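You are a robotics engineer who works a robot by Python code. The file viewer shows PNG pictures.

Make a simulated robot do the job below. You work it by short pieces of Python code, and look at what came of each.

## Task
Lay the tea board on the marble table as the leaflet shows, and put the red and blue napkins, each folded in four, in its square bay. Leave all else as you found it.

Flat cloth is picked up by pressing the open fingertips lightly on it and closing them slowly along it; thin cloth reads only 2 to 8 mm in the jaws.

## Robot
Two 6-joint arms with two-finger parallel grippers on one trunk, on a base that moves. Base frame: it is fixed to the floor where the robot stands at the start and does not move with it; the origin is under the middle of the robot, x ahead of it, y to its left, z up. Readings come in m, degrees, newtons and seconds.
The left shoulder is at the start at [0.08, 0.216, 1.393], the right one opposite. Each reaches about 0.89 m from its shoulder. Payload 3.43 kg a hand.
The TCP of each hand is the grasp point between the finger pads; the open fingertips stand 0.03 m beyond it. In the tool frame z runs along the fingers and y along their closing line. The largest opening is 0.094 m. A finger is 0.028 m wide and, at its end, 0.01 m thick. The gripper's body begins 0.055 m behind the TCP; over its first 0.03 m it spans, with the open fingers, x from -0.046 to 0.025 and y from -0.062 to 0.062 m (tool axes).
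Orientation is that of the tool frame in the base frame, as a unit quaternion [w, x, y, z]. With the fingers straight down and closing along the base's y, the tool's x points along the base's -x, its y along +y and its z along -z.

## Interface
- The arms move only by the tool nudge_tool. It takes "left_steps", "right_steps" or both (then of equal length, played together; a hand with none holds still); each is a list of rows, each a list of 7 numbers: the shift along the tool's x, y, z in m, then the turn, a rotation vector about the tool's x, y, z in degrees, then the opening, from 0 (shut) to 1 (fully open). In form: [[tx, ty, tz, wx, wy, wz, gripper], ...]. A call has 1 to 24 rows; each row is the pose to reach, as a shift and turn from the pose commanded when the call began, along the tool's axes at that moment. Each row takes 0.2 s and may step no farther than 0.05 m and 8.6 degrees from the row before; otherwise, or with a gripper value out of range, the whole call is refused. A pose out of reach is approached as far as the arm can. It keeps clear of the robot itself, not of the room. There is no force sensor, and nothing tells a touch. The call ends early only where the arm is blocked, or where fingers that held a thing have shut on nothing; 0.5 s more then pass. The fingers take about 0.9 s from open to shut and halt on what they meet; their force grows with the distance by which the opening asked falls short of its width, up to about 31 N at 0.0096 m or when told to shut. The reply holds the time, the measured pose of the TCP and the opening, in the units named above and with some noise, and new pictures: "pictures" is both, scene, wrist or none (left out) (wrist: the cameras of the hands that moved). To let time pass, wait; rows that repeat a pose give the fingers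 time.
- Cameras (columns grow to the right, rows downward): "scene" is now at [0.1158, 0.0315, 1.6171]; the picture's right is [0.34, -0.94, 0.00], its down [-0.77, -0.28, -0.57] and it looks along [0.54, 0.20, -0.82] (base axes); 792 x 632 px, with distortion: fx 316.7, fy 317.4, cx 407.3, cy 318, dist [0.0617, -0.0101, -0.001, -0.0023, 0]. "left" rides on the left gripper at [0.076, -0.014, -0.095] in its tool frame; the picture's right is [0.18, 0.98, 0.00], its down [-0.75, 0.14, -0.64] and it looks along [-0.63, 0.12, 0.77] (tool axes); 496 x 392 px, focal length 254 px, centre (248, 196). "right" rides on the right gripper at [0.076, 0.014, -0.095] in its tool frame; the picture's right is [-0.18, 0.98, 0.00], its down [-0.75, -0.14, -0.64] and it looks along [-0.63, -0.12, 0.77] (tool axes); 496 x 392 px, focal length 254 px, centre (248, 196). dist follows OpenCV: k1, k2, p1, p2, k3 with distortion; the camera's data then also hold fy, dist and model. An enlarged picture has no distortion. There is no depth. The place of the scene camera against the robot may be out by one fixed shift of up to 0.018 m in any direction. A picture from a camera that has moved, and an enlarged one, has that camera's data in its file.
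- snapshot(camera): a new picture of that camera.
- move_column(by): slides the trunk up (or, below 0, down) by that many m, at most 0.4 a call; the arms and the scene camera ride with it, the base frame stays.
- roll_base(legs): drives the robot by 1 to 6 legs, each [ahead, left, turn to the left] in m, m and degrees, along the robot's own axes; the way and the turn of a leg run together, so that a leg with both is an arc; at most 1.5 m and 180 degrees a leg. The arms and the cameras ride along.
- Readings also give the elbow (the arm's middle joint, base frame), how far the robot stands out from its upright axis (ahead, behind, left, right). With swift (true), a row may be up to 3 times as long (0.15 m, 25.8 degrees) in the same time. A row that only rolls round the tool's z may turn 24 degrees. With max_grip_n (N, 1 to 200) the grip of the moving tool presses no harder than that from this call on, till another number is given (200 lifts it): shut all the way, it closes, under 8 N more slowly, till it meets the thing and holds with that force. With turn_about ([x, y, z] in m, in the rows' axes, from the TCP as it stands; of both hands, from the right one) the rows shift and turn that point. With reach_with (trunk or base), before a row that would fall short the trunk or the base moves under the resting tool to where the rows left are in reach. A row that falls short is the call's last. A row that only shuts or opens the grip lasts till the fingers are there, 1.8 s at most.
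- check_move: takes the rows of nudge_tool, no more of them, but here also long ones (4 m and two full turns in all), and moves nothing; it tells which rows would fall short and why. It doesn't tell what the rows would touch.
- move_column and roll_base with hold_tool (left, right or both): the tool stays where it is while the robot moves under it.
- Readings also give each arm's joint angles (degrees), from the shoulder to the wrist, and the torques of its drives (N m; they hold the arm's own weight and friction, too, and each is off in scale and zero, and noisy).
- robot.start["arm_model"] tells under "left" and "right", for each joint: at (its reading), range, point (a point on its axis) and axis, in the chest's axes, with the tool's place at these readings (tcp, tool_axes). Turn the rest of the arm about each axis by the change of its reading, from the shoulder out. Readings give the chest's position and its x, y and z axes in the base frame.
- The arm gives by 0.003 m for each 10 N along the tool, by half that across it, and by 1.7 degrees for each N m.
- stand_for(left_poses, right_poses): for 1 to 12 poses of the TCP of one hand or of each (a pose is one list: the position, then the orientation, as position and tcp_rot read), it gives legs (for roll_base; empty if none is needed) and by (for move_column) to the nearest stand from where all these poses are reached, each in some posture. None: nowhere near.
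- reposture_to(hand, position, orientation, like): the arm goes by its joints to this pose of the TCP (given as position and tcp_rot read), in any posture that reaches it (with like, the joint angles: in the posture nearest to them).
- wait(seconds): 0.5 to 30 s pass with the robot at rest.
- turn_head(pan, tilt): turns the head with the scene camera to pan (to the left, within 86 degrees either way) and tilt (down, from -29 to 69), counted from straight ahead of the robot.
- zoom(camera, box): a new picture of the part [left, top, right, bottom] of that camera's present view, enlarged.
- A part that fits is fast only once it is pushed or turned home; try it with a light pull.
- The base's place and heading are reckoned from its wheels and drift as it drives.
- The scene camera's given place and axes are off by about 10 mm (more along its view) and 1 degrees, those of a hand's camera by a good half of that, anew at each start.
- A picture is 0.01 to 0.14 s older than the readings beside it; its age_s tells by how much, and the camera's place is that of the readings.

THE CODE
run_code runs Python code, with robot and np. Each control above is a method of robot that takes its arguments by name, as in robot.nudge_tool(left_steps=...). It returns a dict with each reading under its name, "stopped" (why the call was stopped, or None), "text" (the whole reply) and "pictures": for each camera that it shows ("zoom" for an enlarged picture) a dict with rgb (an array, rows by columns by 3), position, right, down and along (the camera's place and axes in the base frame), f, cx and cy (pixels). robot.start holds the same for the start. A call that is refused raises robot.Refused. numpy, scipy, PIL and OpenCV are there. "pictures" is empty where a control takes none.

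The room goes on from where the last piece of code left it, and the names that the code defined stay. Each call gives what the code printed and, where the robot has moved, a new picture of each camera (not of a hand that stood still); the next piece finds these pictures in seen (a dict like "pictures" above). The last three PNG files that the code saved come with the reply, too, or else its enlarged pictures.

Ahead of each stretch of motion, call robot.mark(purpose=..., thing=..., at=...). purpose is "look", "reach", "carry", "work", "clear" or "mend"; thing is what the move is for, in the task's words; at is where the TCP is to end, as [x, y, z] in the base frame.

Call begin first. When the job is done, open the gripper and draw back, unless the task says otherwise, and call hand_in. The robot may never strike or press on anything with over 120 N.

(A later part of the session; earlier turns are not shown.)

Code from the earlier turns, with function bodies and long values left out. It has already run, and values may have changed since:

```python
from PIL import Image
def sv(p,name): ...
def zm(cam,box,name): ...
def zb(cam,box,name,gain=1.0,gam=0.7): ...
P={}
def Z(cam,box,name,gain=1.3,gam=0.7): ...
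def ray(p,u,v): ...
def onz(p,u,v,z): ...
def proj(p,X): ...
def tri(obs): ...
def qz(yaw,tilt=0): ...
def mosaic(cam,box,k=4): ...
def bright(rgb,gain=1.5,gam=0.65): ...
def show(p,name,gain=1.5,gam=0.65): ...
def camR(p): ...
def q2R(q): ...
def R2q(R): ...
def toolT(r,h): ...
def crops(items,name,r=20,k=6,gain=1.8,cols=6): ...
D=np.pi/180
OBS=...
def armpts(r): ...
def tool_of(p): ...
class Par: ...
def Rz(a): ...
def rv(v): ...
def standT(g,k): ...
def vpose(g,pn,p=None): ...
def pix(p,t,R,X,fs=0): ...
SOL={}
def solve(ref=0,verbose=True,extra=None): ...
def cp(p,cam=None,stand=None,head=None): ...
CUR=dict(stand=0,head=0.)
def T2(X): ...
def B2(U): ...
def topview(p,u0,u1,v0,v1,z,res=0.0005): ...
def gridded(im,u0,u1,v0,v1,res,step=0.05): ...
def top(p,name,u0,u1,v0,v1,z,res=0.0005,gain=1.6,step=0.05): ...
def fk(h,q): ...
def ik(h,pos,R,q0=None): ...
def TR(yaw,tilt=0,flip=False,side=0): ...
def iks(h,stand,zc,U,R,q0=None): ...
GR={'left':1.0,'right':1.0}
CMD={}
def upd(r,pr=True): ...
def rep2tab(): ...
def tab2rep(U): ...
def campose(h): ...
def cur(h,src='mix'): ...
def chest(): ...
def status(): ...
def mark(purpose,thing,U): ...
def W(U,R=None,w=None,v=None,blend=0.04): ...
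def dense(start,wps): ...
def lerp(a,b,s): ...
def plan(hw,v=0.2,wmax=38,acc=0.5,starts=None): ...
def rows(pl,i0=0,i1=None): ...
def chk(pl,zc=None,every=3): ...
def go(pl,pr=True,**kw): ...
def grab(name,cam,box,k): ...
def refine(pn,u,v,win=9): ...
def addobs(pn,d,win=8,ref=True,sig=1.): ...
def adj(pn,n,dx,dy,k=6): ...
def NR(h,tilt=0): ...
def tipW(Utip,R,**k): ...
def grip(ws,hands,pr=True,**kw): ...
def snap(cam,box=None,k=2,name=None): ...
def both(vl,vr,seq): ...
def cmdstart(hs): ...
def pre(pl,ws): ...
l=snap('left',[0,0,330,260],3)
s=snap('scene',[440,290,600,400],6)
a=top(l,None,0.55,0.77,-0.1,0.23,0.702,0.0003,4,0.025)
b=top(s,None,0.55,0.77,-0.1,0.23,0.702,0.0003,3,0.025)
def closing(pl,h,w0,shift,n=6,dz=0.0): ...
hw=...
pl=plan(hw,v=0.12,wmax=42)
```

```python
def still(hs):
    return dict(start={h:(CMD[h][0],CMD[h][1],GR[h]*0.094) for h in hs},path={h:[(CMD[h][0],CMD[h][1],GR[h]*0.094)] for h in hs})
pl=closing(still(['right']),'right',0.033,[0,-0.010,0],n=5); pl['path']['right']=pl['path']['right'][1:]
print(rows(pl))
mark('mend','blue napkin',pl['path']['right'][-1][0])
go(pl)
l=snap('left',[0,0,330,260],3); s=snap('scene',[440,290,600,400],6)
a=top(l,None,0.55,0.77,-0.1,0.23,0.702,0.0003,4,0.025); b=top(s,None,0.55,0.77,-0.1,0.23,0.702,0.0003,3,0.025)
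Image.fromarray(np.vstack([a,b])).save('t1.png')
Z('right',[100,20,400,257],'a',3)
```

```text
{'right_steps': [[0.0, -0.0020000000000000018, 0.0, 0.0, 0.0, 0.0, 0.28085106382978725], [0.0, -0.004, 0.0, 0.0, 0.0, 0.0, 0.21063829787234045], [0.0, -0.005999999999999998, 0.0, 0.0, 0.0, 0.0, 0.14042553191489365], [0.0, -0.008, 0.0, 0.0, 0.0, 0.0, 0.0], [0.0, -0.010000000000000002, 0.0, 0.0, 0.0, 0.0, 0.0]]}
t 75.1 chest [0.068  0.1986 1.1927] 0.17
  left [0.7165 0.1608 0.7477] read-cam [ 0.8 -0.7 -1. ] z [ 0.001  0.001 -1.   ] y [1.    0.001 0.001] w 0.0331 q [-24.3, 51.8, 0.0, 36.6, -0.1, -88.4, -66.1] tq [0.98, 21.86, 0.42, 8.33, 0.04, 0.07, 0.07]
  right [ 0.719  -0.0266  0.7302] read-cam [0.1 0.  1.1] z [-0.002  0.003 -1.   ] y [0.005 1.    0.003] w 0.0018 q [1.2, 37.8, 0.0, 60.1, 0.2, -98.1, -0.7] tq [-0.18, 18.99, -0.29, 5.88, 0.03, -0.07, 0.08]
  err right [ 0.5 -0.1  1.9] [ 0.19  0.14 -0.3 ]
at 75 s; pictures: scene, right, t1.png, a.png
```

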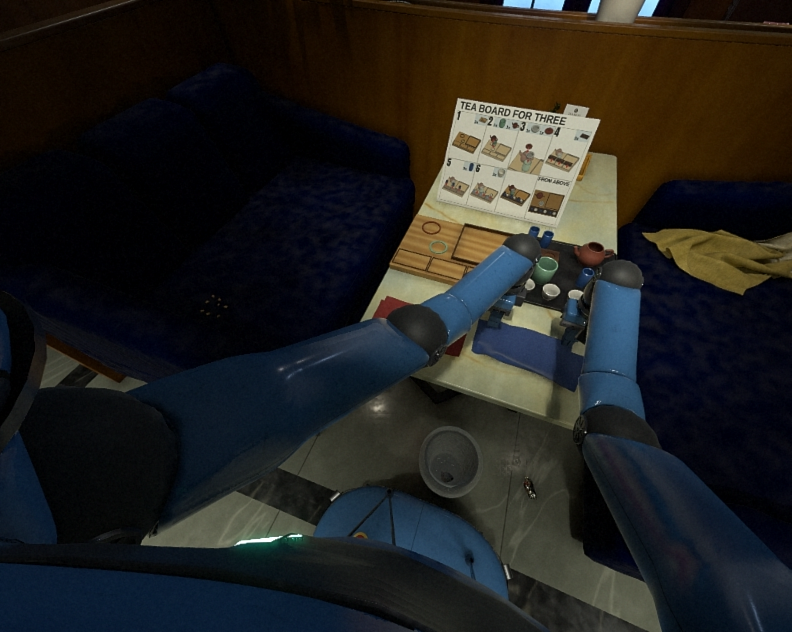

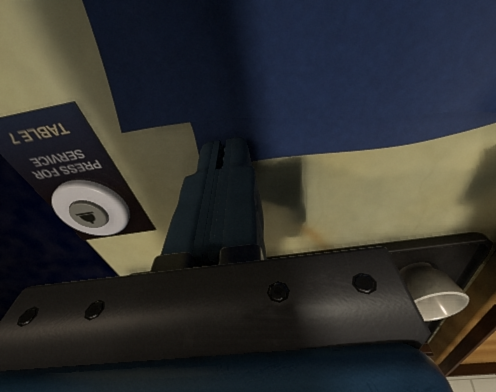

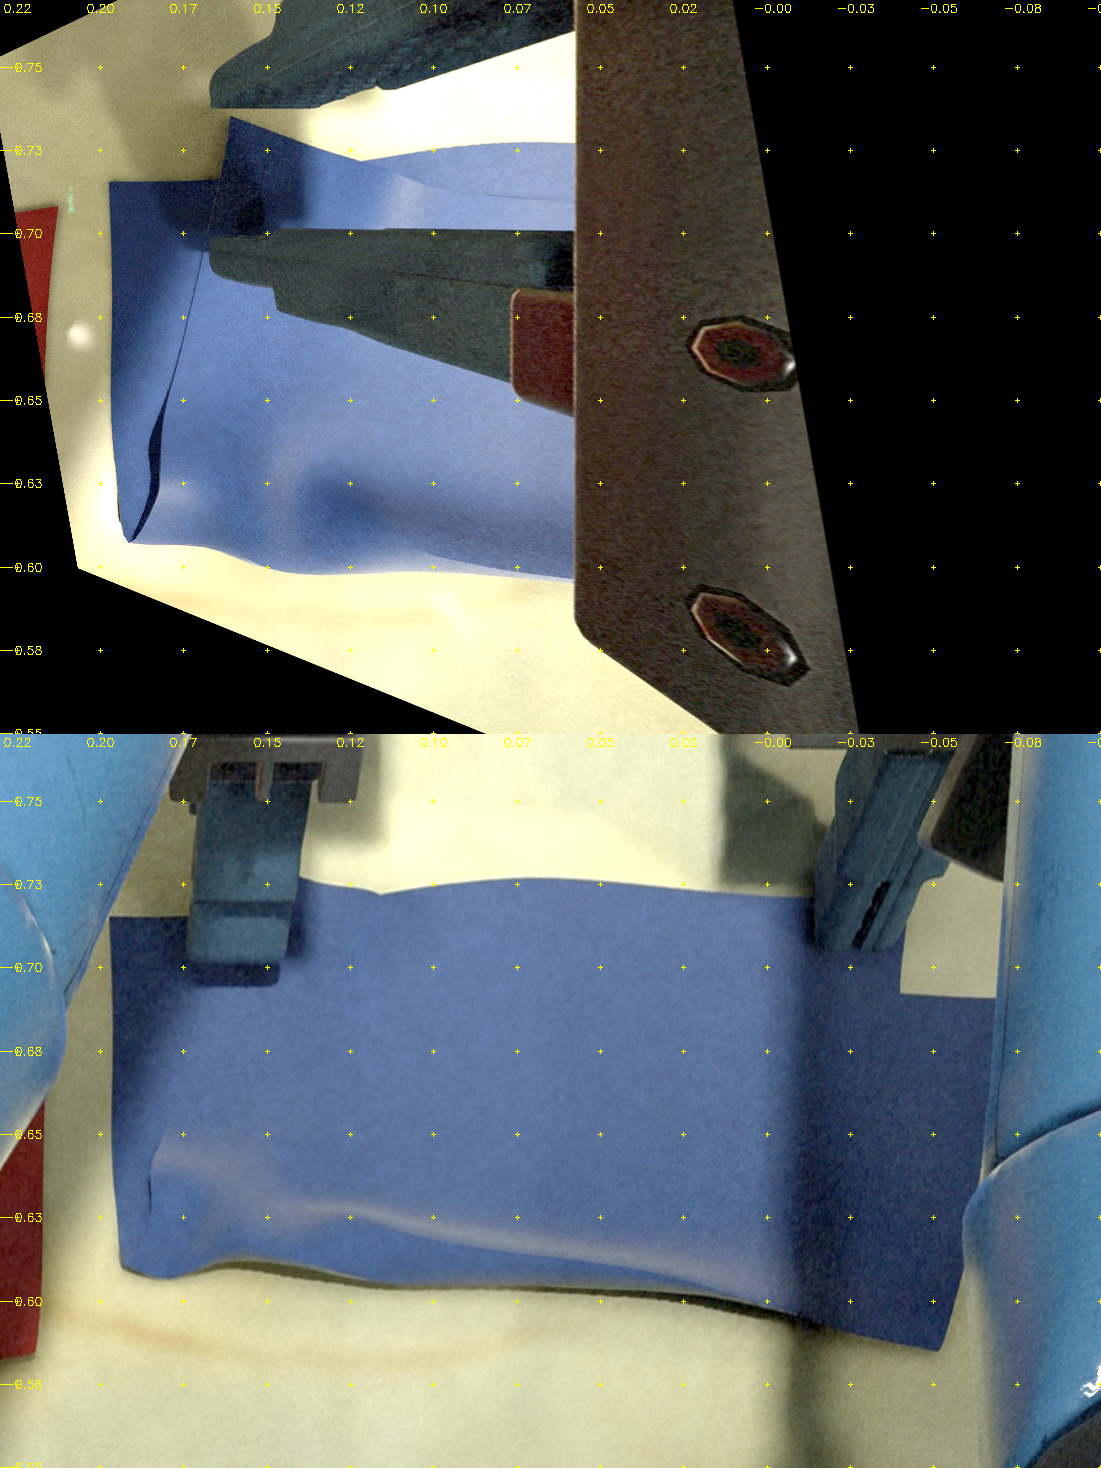

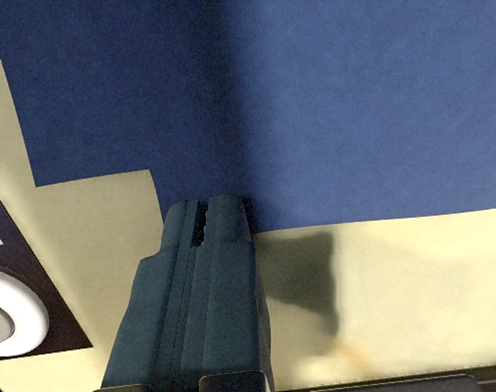

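```python
acc=np.mean([robot.zoom(camera='right',box=[180,110,270,181])['pictures']['zoom']['rgb'].astype(float) for i in range(4)],0)
Image.fromarray(bright(acc,5)).resize((992,784),Image.BICUBIC).save('a.png')
Z('scene',[545,315,605,363],'c',4)
```

```text
at 75 s; pictures: a.png, c.png
```

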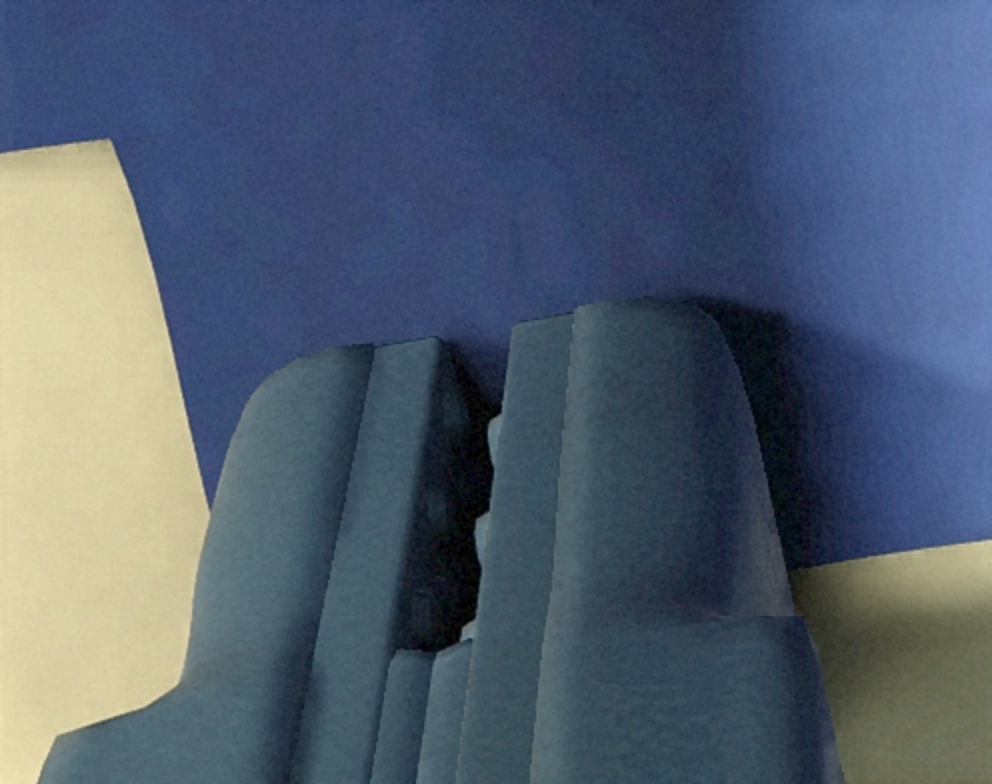

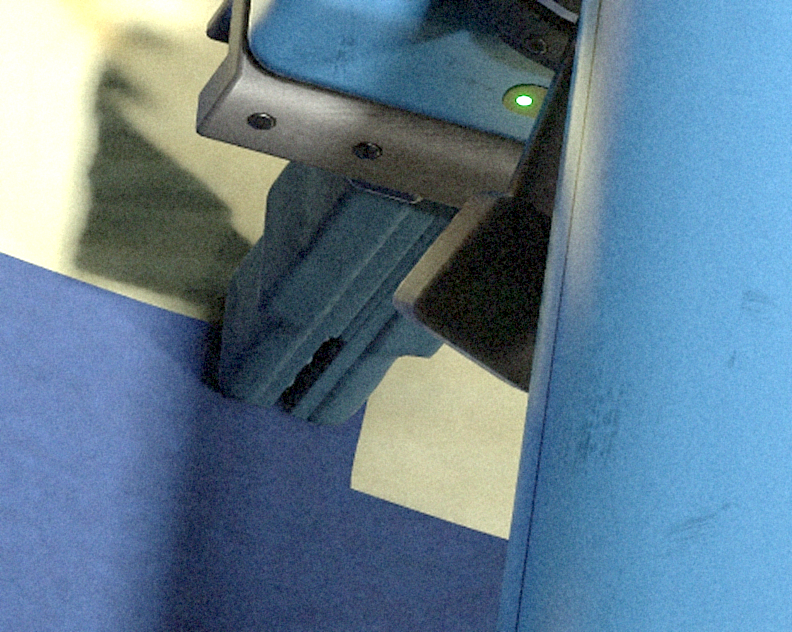

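```python
RL=Rz(-6*D)@NR('left')
hw={'right':[tipW([0.7185,-0.024,0.708],TR(0),w=0.006,v=0.05,blend=0.003),tipW([0.7195,-0.002,0.710],TR(0),w=0.056,blend=0.003),tipW([0.7195,-0.001,0.708],TR(0),w=0.056,v=0.01,blend=0.002),tipW([0.7195,-0.001,0.6973],TR(0),v=0.025)],
    'left':[tipW([0.708,0.168,0.718],NR('left'),w=0.04),tipW([0.6775,0.1945,0.716],RL,w=0.055),tipW([0.6765,0.1955,0.713],RL),tipW([0.6765,0.1955,0.6993],RL)]}
pl=plan(hw,v=0.08,starts={'right':CMD['right'],'left':cur('left')}); chk(pl)
mark('mend','blue napkin',[0.7195,-0.001,0.7273])
go(pl)
Z('right',[100,20,400,257],'a',3);Z('left',[100,20,400,257],'b',4)
```

```text
right 9 rows
   2 [ 0.719 -0.013  0.739] [0, 38, 0, 62, 0, -99, 0] 0.0 elbow [ 0.4   -0.015  0.929]
   5 [ 0.72  -0.001  0.737] [-1, 38, 0, 61, 0, -99, 2] 0.0 elbow [ 0.4  -0.01  0.93]
   8 [ 0.72  -0.001  0.727] [-1, 38, 0, 59, 0, -97, 2] 0.0 elbow [ 0.4   -0.01   0.929]
left 9 rows
   2 [0.692 0.182 0.747] [-23, 43, 0, 54, 0, -97, -70] 0.0 elbow [0.398 0.307 0.952]
   5 [0.677 0.195 0.742] [-23, 38, 0, 61, 0, -99, -74] 0.0 elbow [0.381 0.317 0.931]
   8 [0.676 0.196 0.729] [-23, 38, 0, 59, 0, -97, -74] 0.0 elbow [0.381 0.318 0.931]
every row is in reach
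t 77.7 chest [0.0672 0.1988 1.1928] 0.17
  left [0.6771 0.1954 0.7323] read-cam [ 0.8 -0.7 -0.9] z [ 0.003 -0.003 -1.   ] y [ 0.994 -0.109  0.003] w 0.0554 q [-22.6, 38.5, 0.0, 58.9, 0.1, -97.2, -74.0] tq [0.9, 17.28, 0.5, 6.93, 0.06, 0.02, 0.06]
  right [ 0.7201 -0.0007  0.7302] read-cam [ 0.2 -0.1  1. ] z [-0.003  0.001 -1.   ] y [0.006 1.    0.001] w 0.0554 q [-1.4, 38.3, 0.0, 59.2, 0.1, -97.7, 1.9] tq [-0.13, 18.41, -0.34, 5.23, 0.07, -0.02, 0.06]
  err right [0.6 0.3 2.9] [ 0.05  0.16 -0.36]
  err left [ 0.6 -0.1  3. ] [-0.17 -0.17 -0.23]
at 78 s; pictures: scene, right, left, a.png, b.png
```

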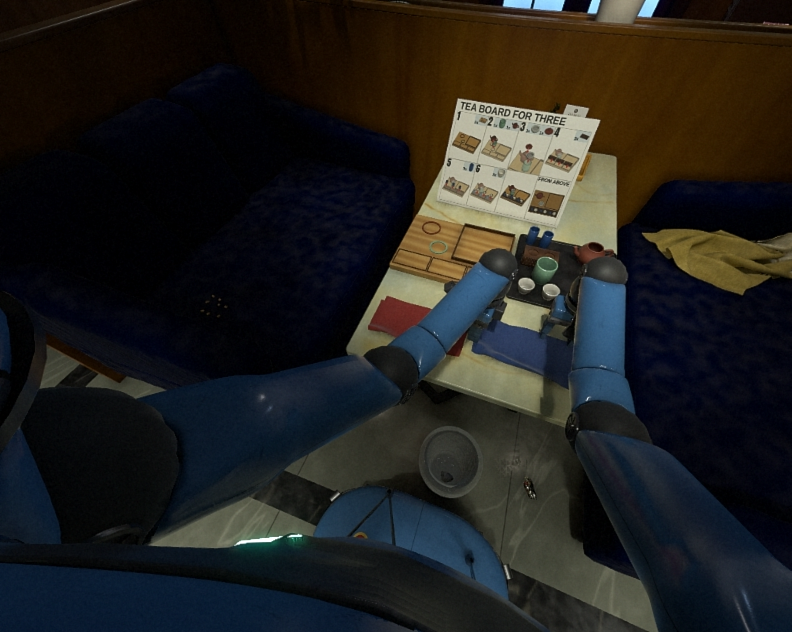

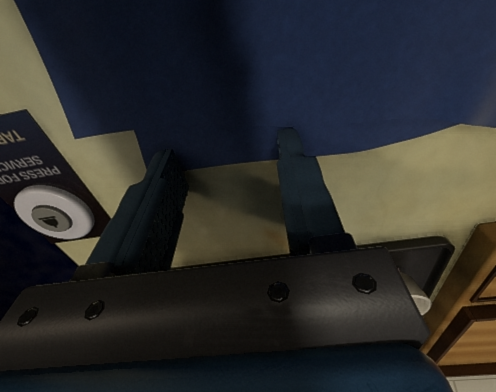

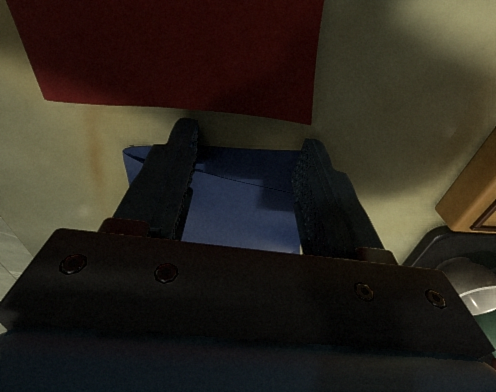

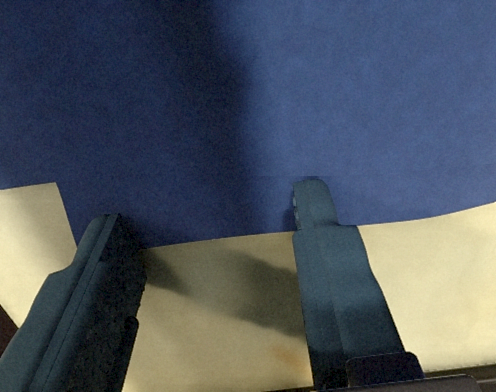

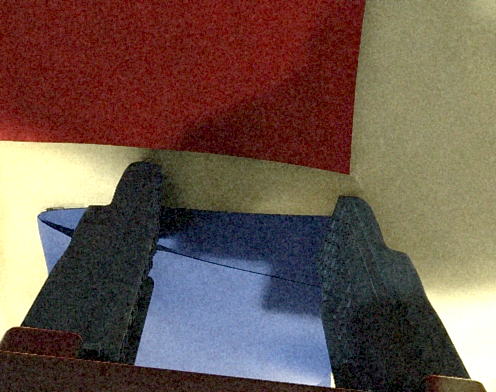

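```python
def closing(pl,h,w0,shift,step=0.0033):
    t,R,_=pl['path'][h][-1]
    ws=list(np.arange(w0-step,0.0095,-step))+[0.004,0.0,0.0]; n=len(ws)
    pl['path'][h]+=[(t+np.array(shift)*(i+1)/n,R,w) for i,w in enumerate(ws)]
    return pl
pl=still(['left','right'])
closing(pl,'left',0.055,-0.026*RL[:,1]); closing(pl,'right',0.055,[0,0.026,0])
for h in pl['path']: pl['path'][h]=pl['path'][h][1:]
mark('mend','blue napkin',pl['path']['right'][-1][0])
go(pl)
Z('right',[100,20,400,257],'a',3);Z('left',[100,20,400,257],'b',4);Z('scene',[450,290,600,410],'c',3)
```

```text
t 81.4 chest [0.0675 0.1985 1.1928] 0.17
  left [0.6513 0.1981 0.7322] read-cam [ 0.8 -0.7 -0.8] z [ 0.004 -0.004 -1.   ] y [ 0.994 -0.105  0.005] w 0.0018 q [-23.4, 33.3, 0.0, 67.9, 0.1, -101.0, -73.0] tq [1.03, 15.18, 0.84, 7.3, 0.11, -0.23, 0.05]
  right [0.7199 0.0246 0.7301] read-cam [ 0.2 -0.1  1.2] z [ 0.001  0.005 -1.   ] y [0.002 1.    0.005] w 0.0022 q [-3.8, 38.2, 0.0, 59.3, 0.3, -97.5, 4.2] tq [-1.05, 19.02, -0.32, 5.04, 0.3, -0.05, 0.1]
  err left [ 0.7 -0.1  2.9] [-0.23 -0.24 -0.01]
  err right [ 0.4 -0.4  2.8] [ 0.29 -0.07 -0.1 ]
at 81 s; pictures: scene, right, left, a.png, b.png, c.png
```

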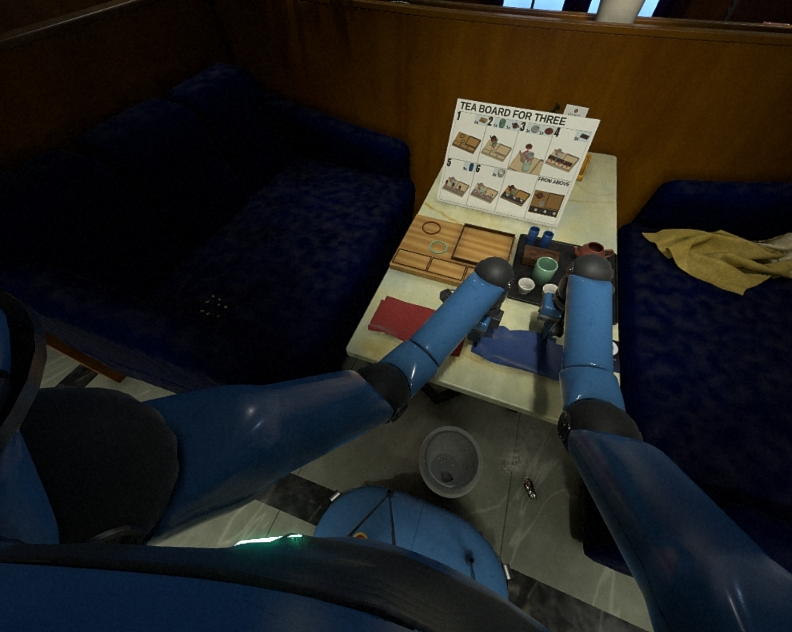

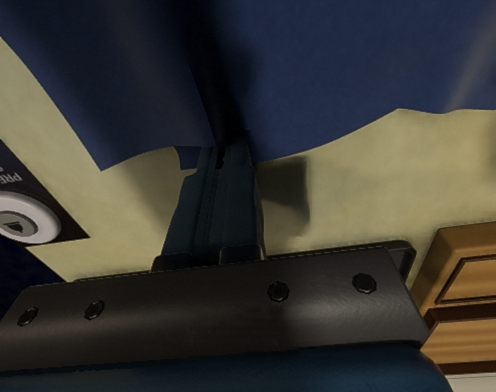

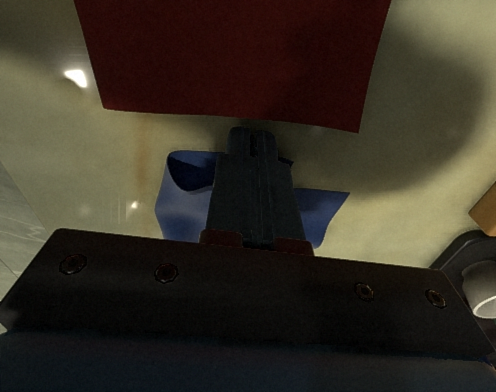

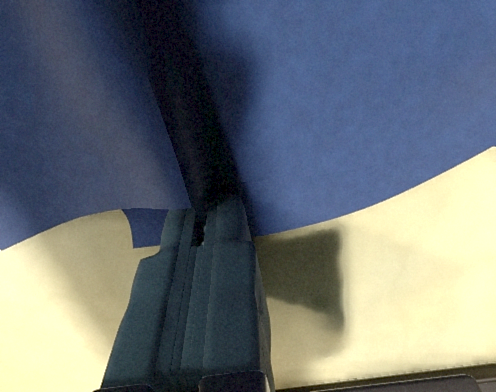

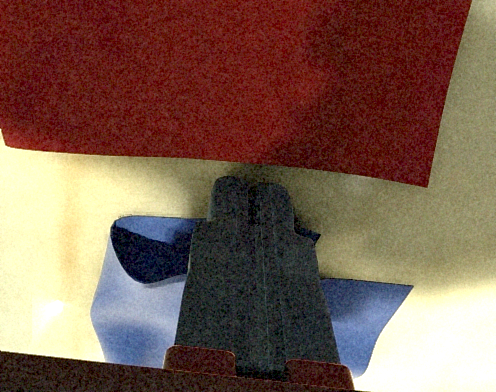

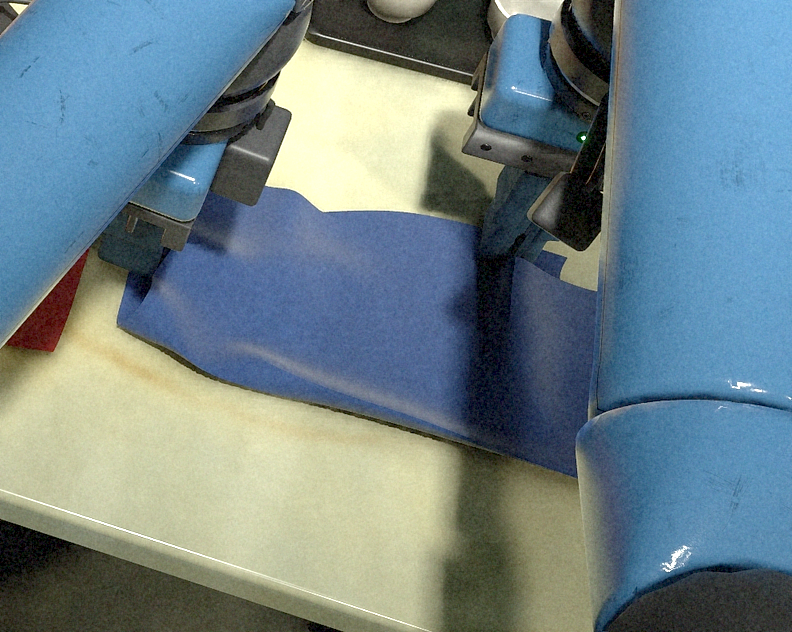

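```python
hw={'left':[tipW([0.652,0.198,0.712],RL,v=0.05,blend=0.008),tipW([0.665,0.196,0.742],Rz(-4*D)@NR('left',4))],
    'right':[tipW([0.72,0.025,0.713],TR(0),v=0.05,blend=0.008),tipW([0.715,0.024,0.757],TR(0,5))]}
pl=plan(hw,v=0.08,starts=cmdstart(['left','right'])); print(robot.check_move(**rows(pl))['text'])
mark('mend','blue napkin',pl['path']['right'][-1][0])
go(pl)
Z('right',[100,0,400,237],'a',3);Z('left',[100,20,400,257],'b',4);Z('scene',[450,280,600,400],'c',3)
```

```text
every row is in reach
t 83.0 chest [0.0686 0.1985 1.1927] 0.18
  left [0.6636 0.1959 0.7718] read-cam [ 0.8 -0.7 -0.7] z [ 0.061 -0.003 -0.998] y [ 0.996 -0.071  0.061] w 0.0018 q [-23.6, 34.5, 0.0, 73.2, -1.3, -104.3, -71.2] tq [1.17, 18.11, 1.03, 8.61, 0.01, 0.27, 0.09]
  right [0.7128 0.0238 0.7866] read-cam [ 0.3 -0.   1.2] z [ 0.081  0.002 -0.997] y [0.002 1.    0.002] w 0.0022 q [-4.0, 35.0, 0.0, 75.3, -0.3, -105.6, 4.2] tq [-0.23, 20.83, -0.3, 6.46, 0.01, 0.02, 0.06]
  err left [ 0.7 -0.3 -0.2] [ 0.1   0.47 -0.1 ]
  err right [ 0.4 -0.2 -0.3] [ 0.1   0.33 -0.13]
at 83 s; pictures: scene, right, left, a.png, b.png, c.png
```

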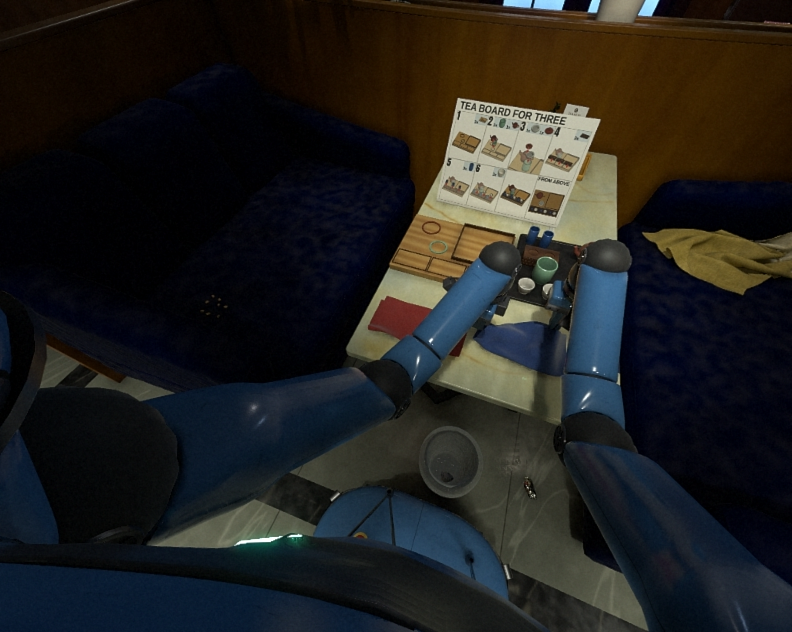

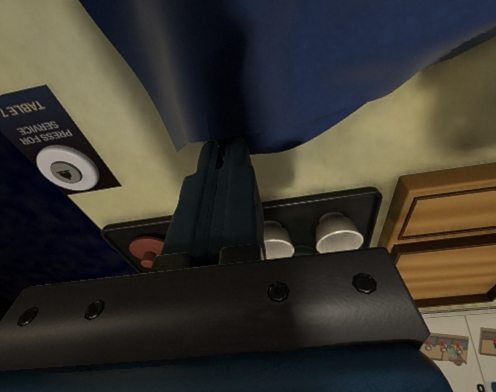

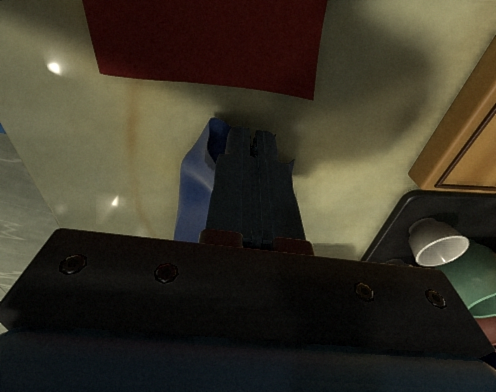

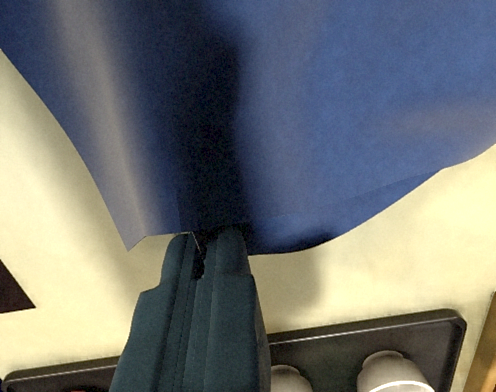

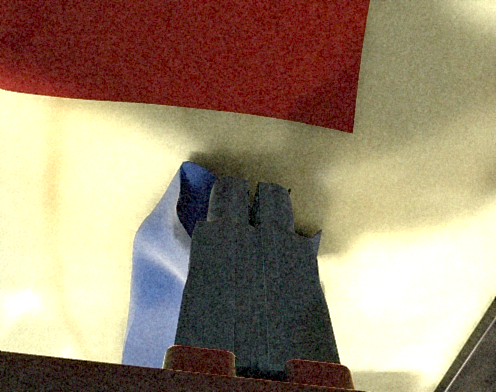

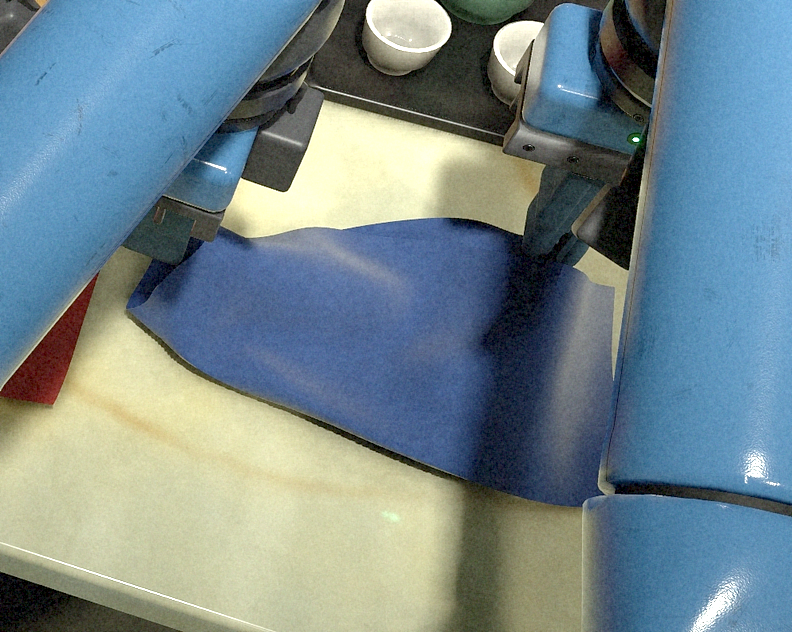

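```python
hw={'left':[tipW([0.615,0.192,0.785],NR('left',22),blend=0.03),tipW([0.635,0.192,0.85],NR('left',28),blend=0.04),tipW([0.735,0.192,0.905],NR('left',22))],
    'right':[tipW([0.625,0.022,0.83],TR(0,30),blend=0.03),tipW([0.645,0.020,0.897],TR(0,38),blend=0.04),tipW([0.735,0.020,0.953],TR(0,30))]}
pl=plan(hw,v=0.12,acc=0.3,starts=cmdstart(['left','right'])); chk(pl,every=2)
```

```text
left 15 rows
   1 [0.652 0.195 0.78 ] [-25, 31, 0, 81, -3, -105, -70] 0.0 elbow [0.344 0.325 0.9  ]
   3 [0.629 0.194 0.795] [-27, 25, 0, 93, -6, -105, -67] 0.0 elbow [0.313 0.33  0.879]
   5 [0.61  0.192 0.816] [-30, 20, 0, 103, -11, -104, -65] 0.0 elbow [0.286 0.335 0.866]
   7 [0.618 0.192 0.859] [-31, 22, 0, 107, -13, -106, -66] 0.0 elbow [0.295 0.328 0.871]
   9 [0.65  0.192 0.892] [-29, 29, 0, 103, -13, -108, -68] 0.0 elbow [0.329 0.316 0.893]
   11 [0.692 0.192 0.915] [-26, 37, 0, 94, -11, -108, -70] 0.0 elbow [0.369 0.307 0.925]
   13 [0.72  0.192 0.931] [-24, 42, 0, 86, -9, -108, -70] 0.0 elbow [0.396 0.303 0.951]
   14 [0.724 0.192 0.933] [-24, 43, 0, 85, -9, -108, -70] 0.0 elbow [0.399 0.302 0.954]
right 15 rows
   1 [0.693 0.024 0.8  ] [-4, 29, 0, 87, -1, -107, 4] 0.0 elbow [ 0.358 -0.     0.895]
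   3 [0.654 0.023 0.826] [-5, 20, 0, 105, -2, -106, 4] 0.0 elbow [ 0.308 -0.003  0.865]
   5 [0.619 0.022 0.857] [-6, 13, 0, 120, -3, -104, 5] 0.0 elbow [ 0.263 -0.005  0.847]
   7 [0.623 0.021 0.903] [-6, 14, 0, 126, -4, -105, 4] 0.0 elbow [ 0.273 -0.004  0.85 ]
   9 [0.653 0.02  0.937] [-5, 22, 0, 122, -3, -108, 3] 0.0 elbow [ 0.317 -0.001  0.87 ]
   11 [0.691 0.02  0.961] [-5, 30, 0, 113, -3, -111, 3] 0.0 elbow [0.364 0.001 0.899]
   13 [0.717 0.02  0.977] [-4, 36, 0, 107, -2, -113, 3] 0.0 elbow [0.393 0.002 0.923]
   14 [0.72  0.02  0.979] [-4, 37, 0, 106, -2, -113, 3] 0.0 elbow [0.396 0.003 0.926]
every row is in reach
at 83 s; pictures: scene
```

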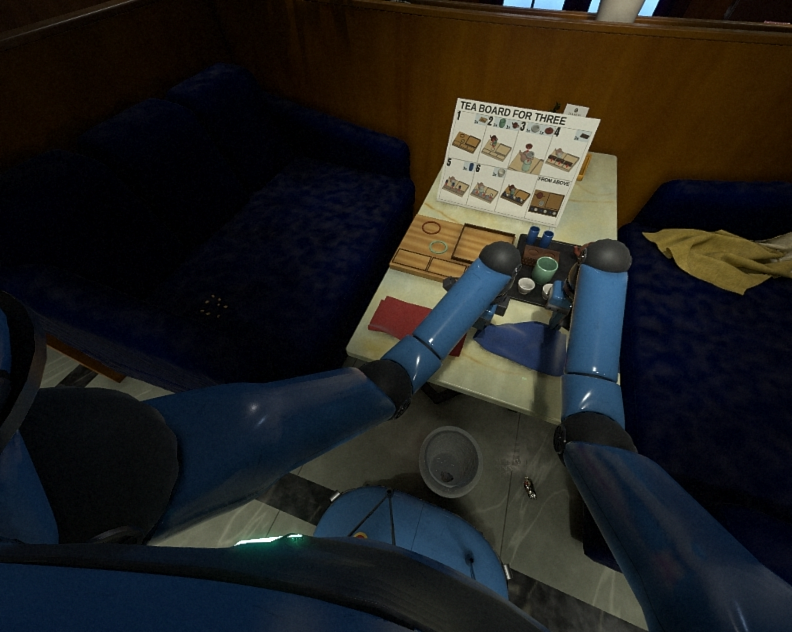

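```python
mark('mend','blue napkin',pl['path']['right'][-1][0])
go(pl)
Z('right',[50,0,450,316],'a',3);Z('left',[50,0,450,316],'b',4);Z('scene',[450,220,640,372],'c',3)
```

```text
t 86.4 chest [0.0684 0.1986 1.1927] 0.18
  left [0.7243 0.1912 0.9328] read-cam [ 0.9 -0.6 -1. ] z [ 0.376  0.002 -0.927] y [0.927 0.001 0.376] w 0.0018 q [-24.3, 43.4, 0.0, 84.8, -9.4, -107.7, -70.5] tq [0.48, 19.57, 0.89, 8.58, -0.18, 0.49, 0.12]
  right [0.7216 0.0201 0.979 ] read-cam [ 0.2 -0.1  1.5] z [ 0.499  0.001 -0.867] y [0.003 1.    0.002] w 0.0022 q [-4.3, 37.6, 0.0, 105.2, -2.4, -112.9, 3.1] tq [-0.2, 19.22, -0.36, 5.47, 0.01, 0.58, 0.06]
  err left [ 0.3 -0.8 -0.1] [ 0.09 -0.08  0.12]
  err right [ 1.5  0.1 -0. ] [ 0.13  0.06 -0.16]
at 87 s; pictures: scene, right, left, a.png, b.png, c.png
```

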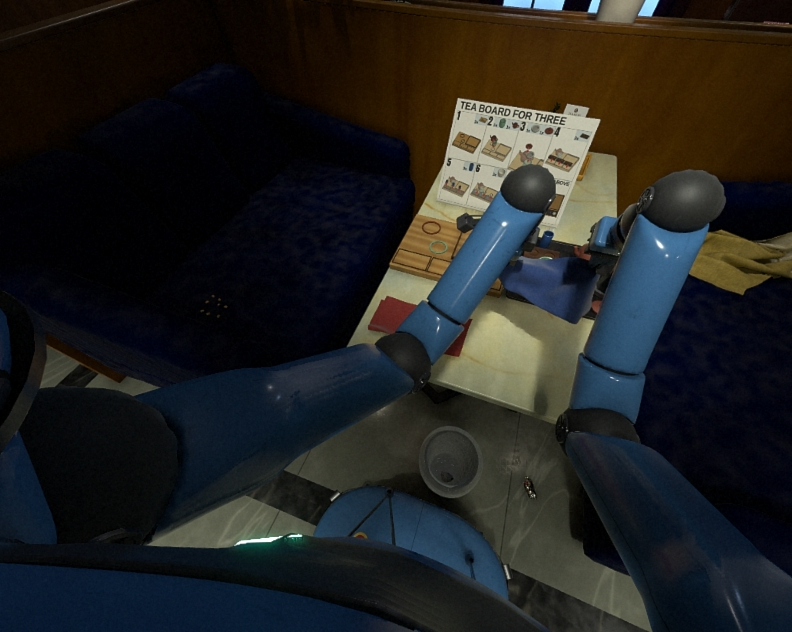

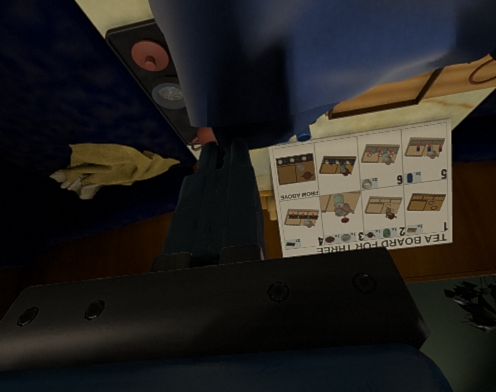

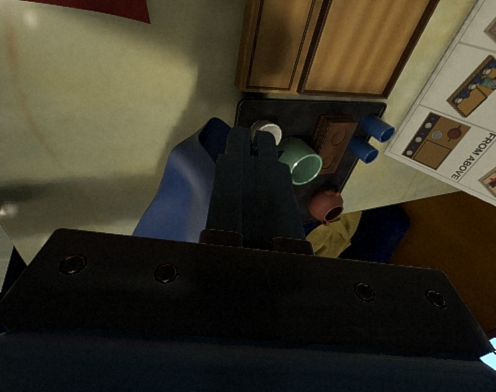

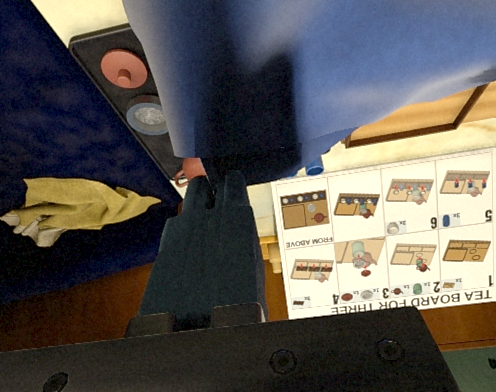

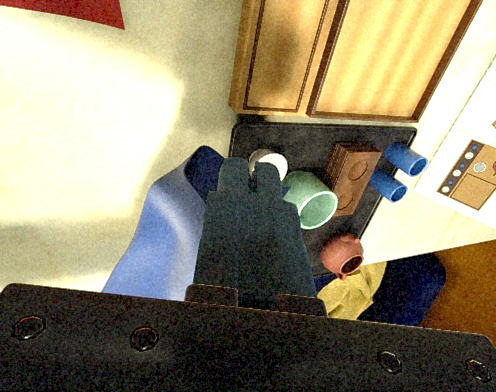

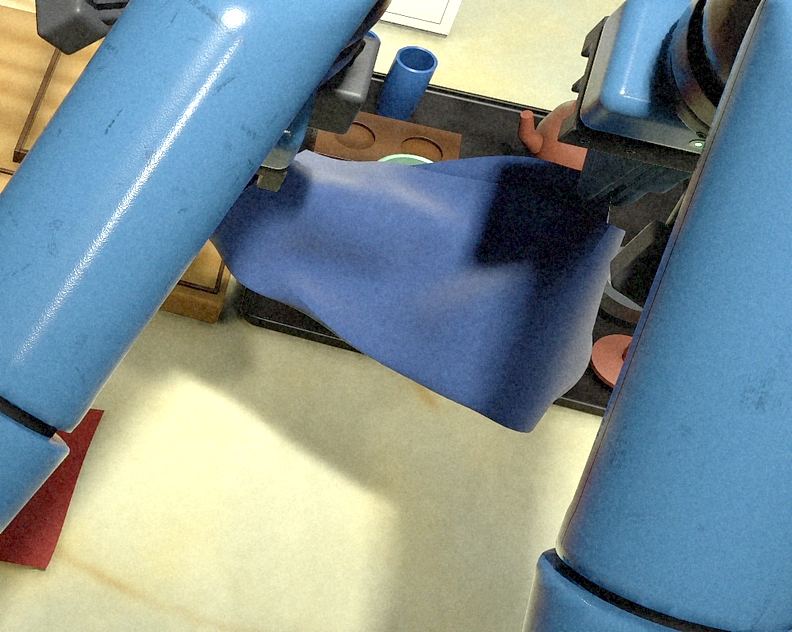

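```python
def avgz(cam,box,name,gain=5,n=4,gam=0.65):
    ps=[robot.zoom(camera=cam,box=box)['pictures']['zoom'] for i in range(n)]
    acc=np.mean([p['rgb'].astype(float) for p in ps],0); im=Image.fromarray(bright(acc,gain,gam))
    if cam!='scene': im=im.resize((992,784),Image.BICUBIC)
    im.save(name+'.png'); p=dict(ps[0]); p.update(rgb=acc,cam=cam,stand=CUR['stand'],head=CUR['head']); P[name]=p; return p
avgz('right',[160,70,310,188],'a',9); avgz('scene',[500,235,610,323],'c',7); avgz('left',[130,90,320,240],'b',7);
```

```text
at 87 s; pictures: a.png, c.png, b.png
```

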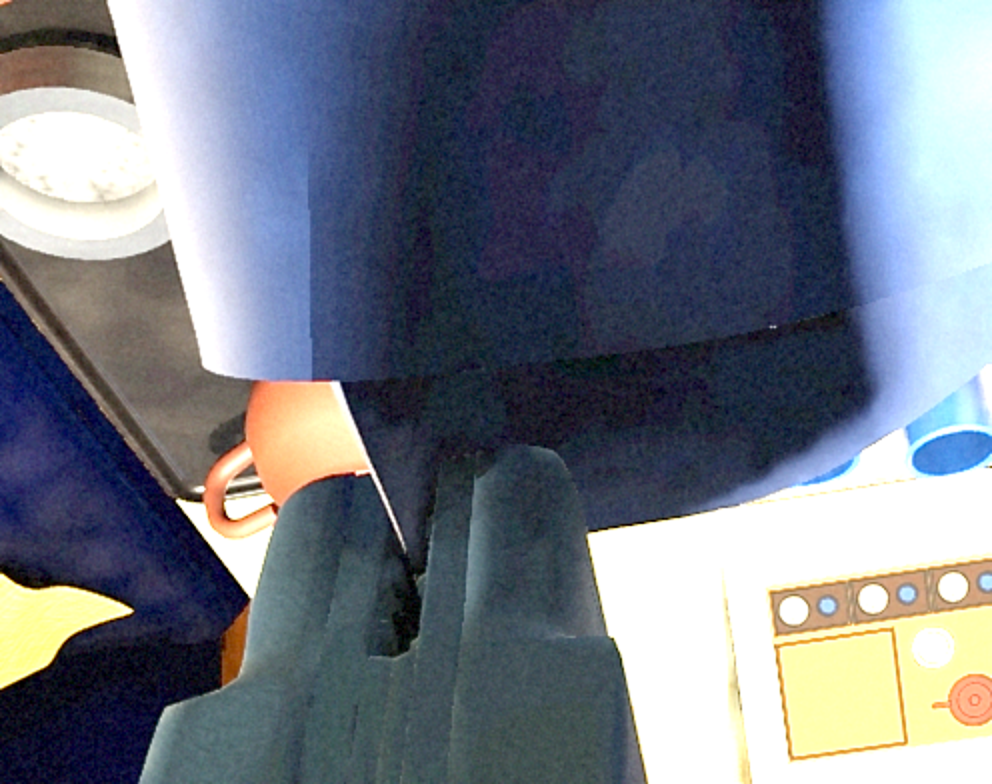

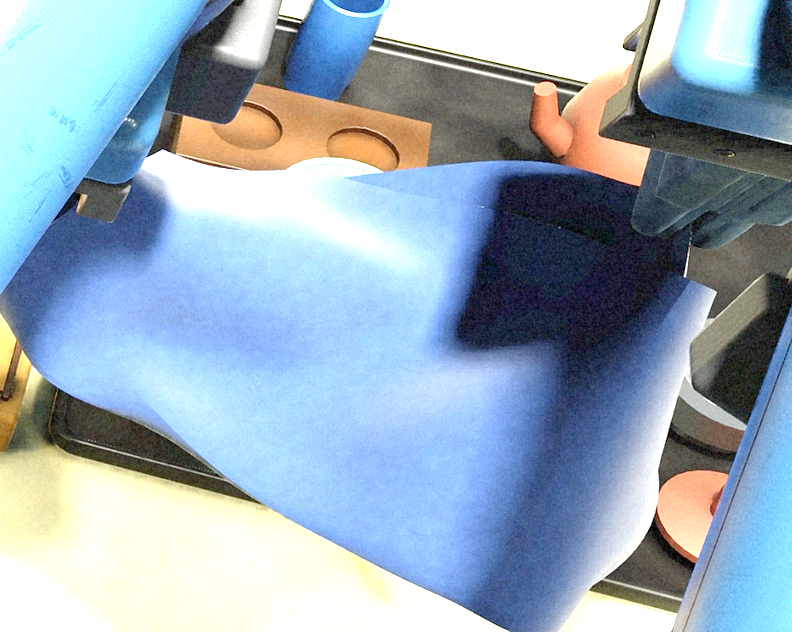

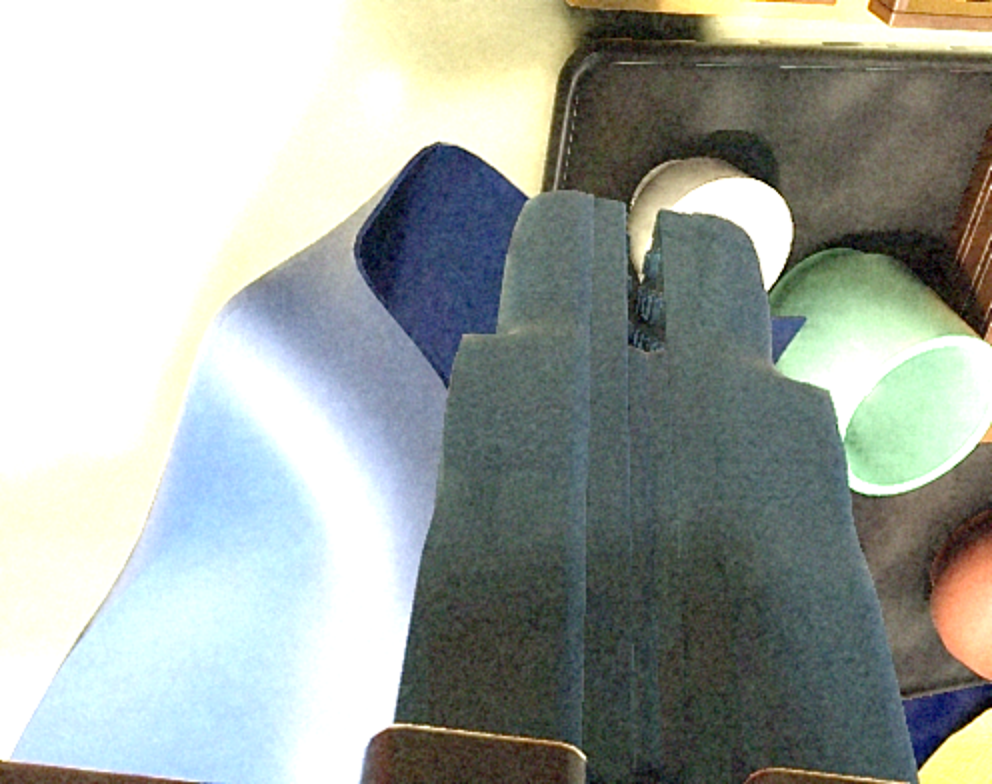

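```python
hw={'left':[tipW([0.73,0.192,0.912],NR('left',72))],'right':[tipW([0.735,0.020,0.960],TR(0,78))]}
pl=plan(hw,v=0.2,wmax=40,acc=1.0,starts=cmdstart(['left','right'])); chk(pl,every=2)
```

```text
left 8 rows
   1 [0.719 0.192 0.93 ] [-26, 37, 0, 94, -14, -100, -70] 0.0 elbow [0.369 0.307 0.924]
   3 [0.712 0.192 0.927] [-29, 28, 0, 102, -21, -86, -69] 0.0 elbow [0.325 0.319 0.889]
   5 [0.706 0.192 0.923] [-31, 20, 0, 106, -29, -69, -64] 0.0 elbow [0.282 0.335 0.864]
   7 [0.701 0.192 0.921] [-32, 15, 0, 106, -36, -58, -58] 0.0 elbow [0.259 0.345 0.853]
right 8 rows
   1 [0.717 0.02  0.976] [-5, 31, 0, 113, -3, -103, 3] 0.0 elbow [0.365 0.001 0.9  ]
   3 [0.713 0.02  0.972] [-5, 21, 0, 119, -4, -86, 3] 0.0 elbow [ 0.315 -0.001  0.869]
   5 [0.708 0.02  0.969] [-6, 13, 0, 121, -6, -65, 5] 0.0 elbow [ 0.264 -0.005  0.847]
   7 [0.706 0.02  0.966] [-6, 8, 0, 121, -7, -51, 6] 0.0 elbow [ 0.236 -0.008  0.839]
every row is in reach
at 87 s; pictures: scene
```

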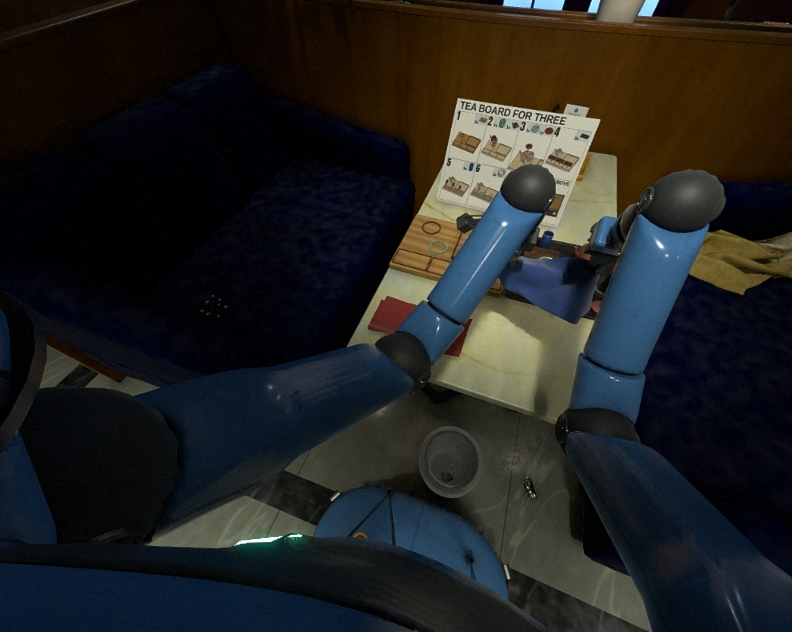

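```python
hw={'left':[tipW([0.718,0.192,0.912],NR('left',72))],'right':[tipW([0.722,0.020,0.960],TR(0,78))]}
pl=plan(hw,v=0.2,wmax=40,acc=1.0,starts=cmdstart(['left','right'])); print(robot.check_move(**rows(pl))['text'])
mark('mend','blue napkin',pl['path']['right'][-1][0])
go(pl)
Z('scene',[450,220,640,372],'c',3)
```

```text
every row is in reach
t 89.4 chest [0.0685 0.1985 1.1927] 0.17
  left [0.6899 0.1913 0.9215] read-cam [ 0.8 -0.9 -1. ] z [ 0.951 -0.001 -0.31 ] y [0.31  0.003 0.951] w 0.0018 q [-32.9, 14.0, 0.0, 107.5, -36.9, -58.5, -57.3] tq [1.09, 13.23, 0.7, 8.57, -0.46, 1.1, 0.01]
  right [0.6935 0.0201 0.966 ] read-cam [-0.   0.   1.3] z [ 0.977 -0.003 -0.212] y [0.004 1.    0.006] w 0.0018 q [-6.1, 6.5, 0.0, 123.1, -8.0, -52.2, 6.5] tq [0.24, 11.79, -0.28, 6.92, -0.01, 1.13, 0.1]
  err left [ 0.6 -0.6  0.3] [-0.19  0.1   0.03]
  err right [ 0.8  0.1 -0.1] [ 0.35  0.21 -0.22]
at 91 s; pictures: scene, right, left, c.png
```

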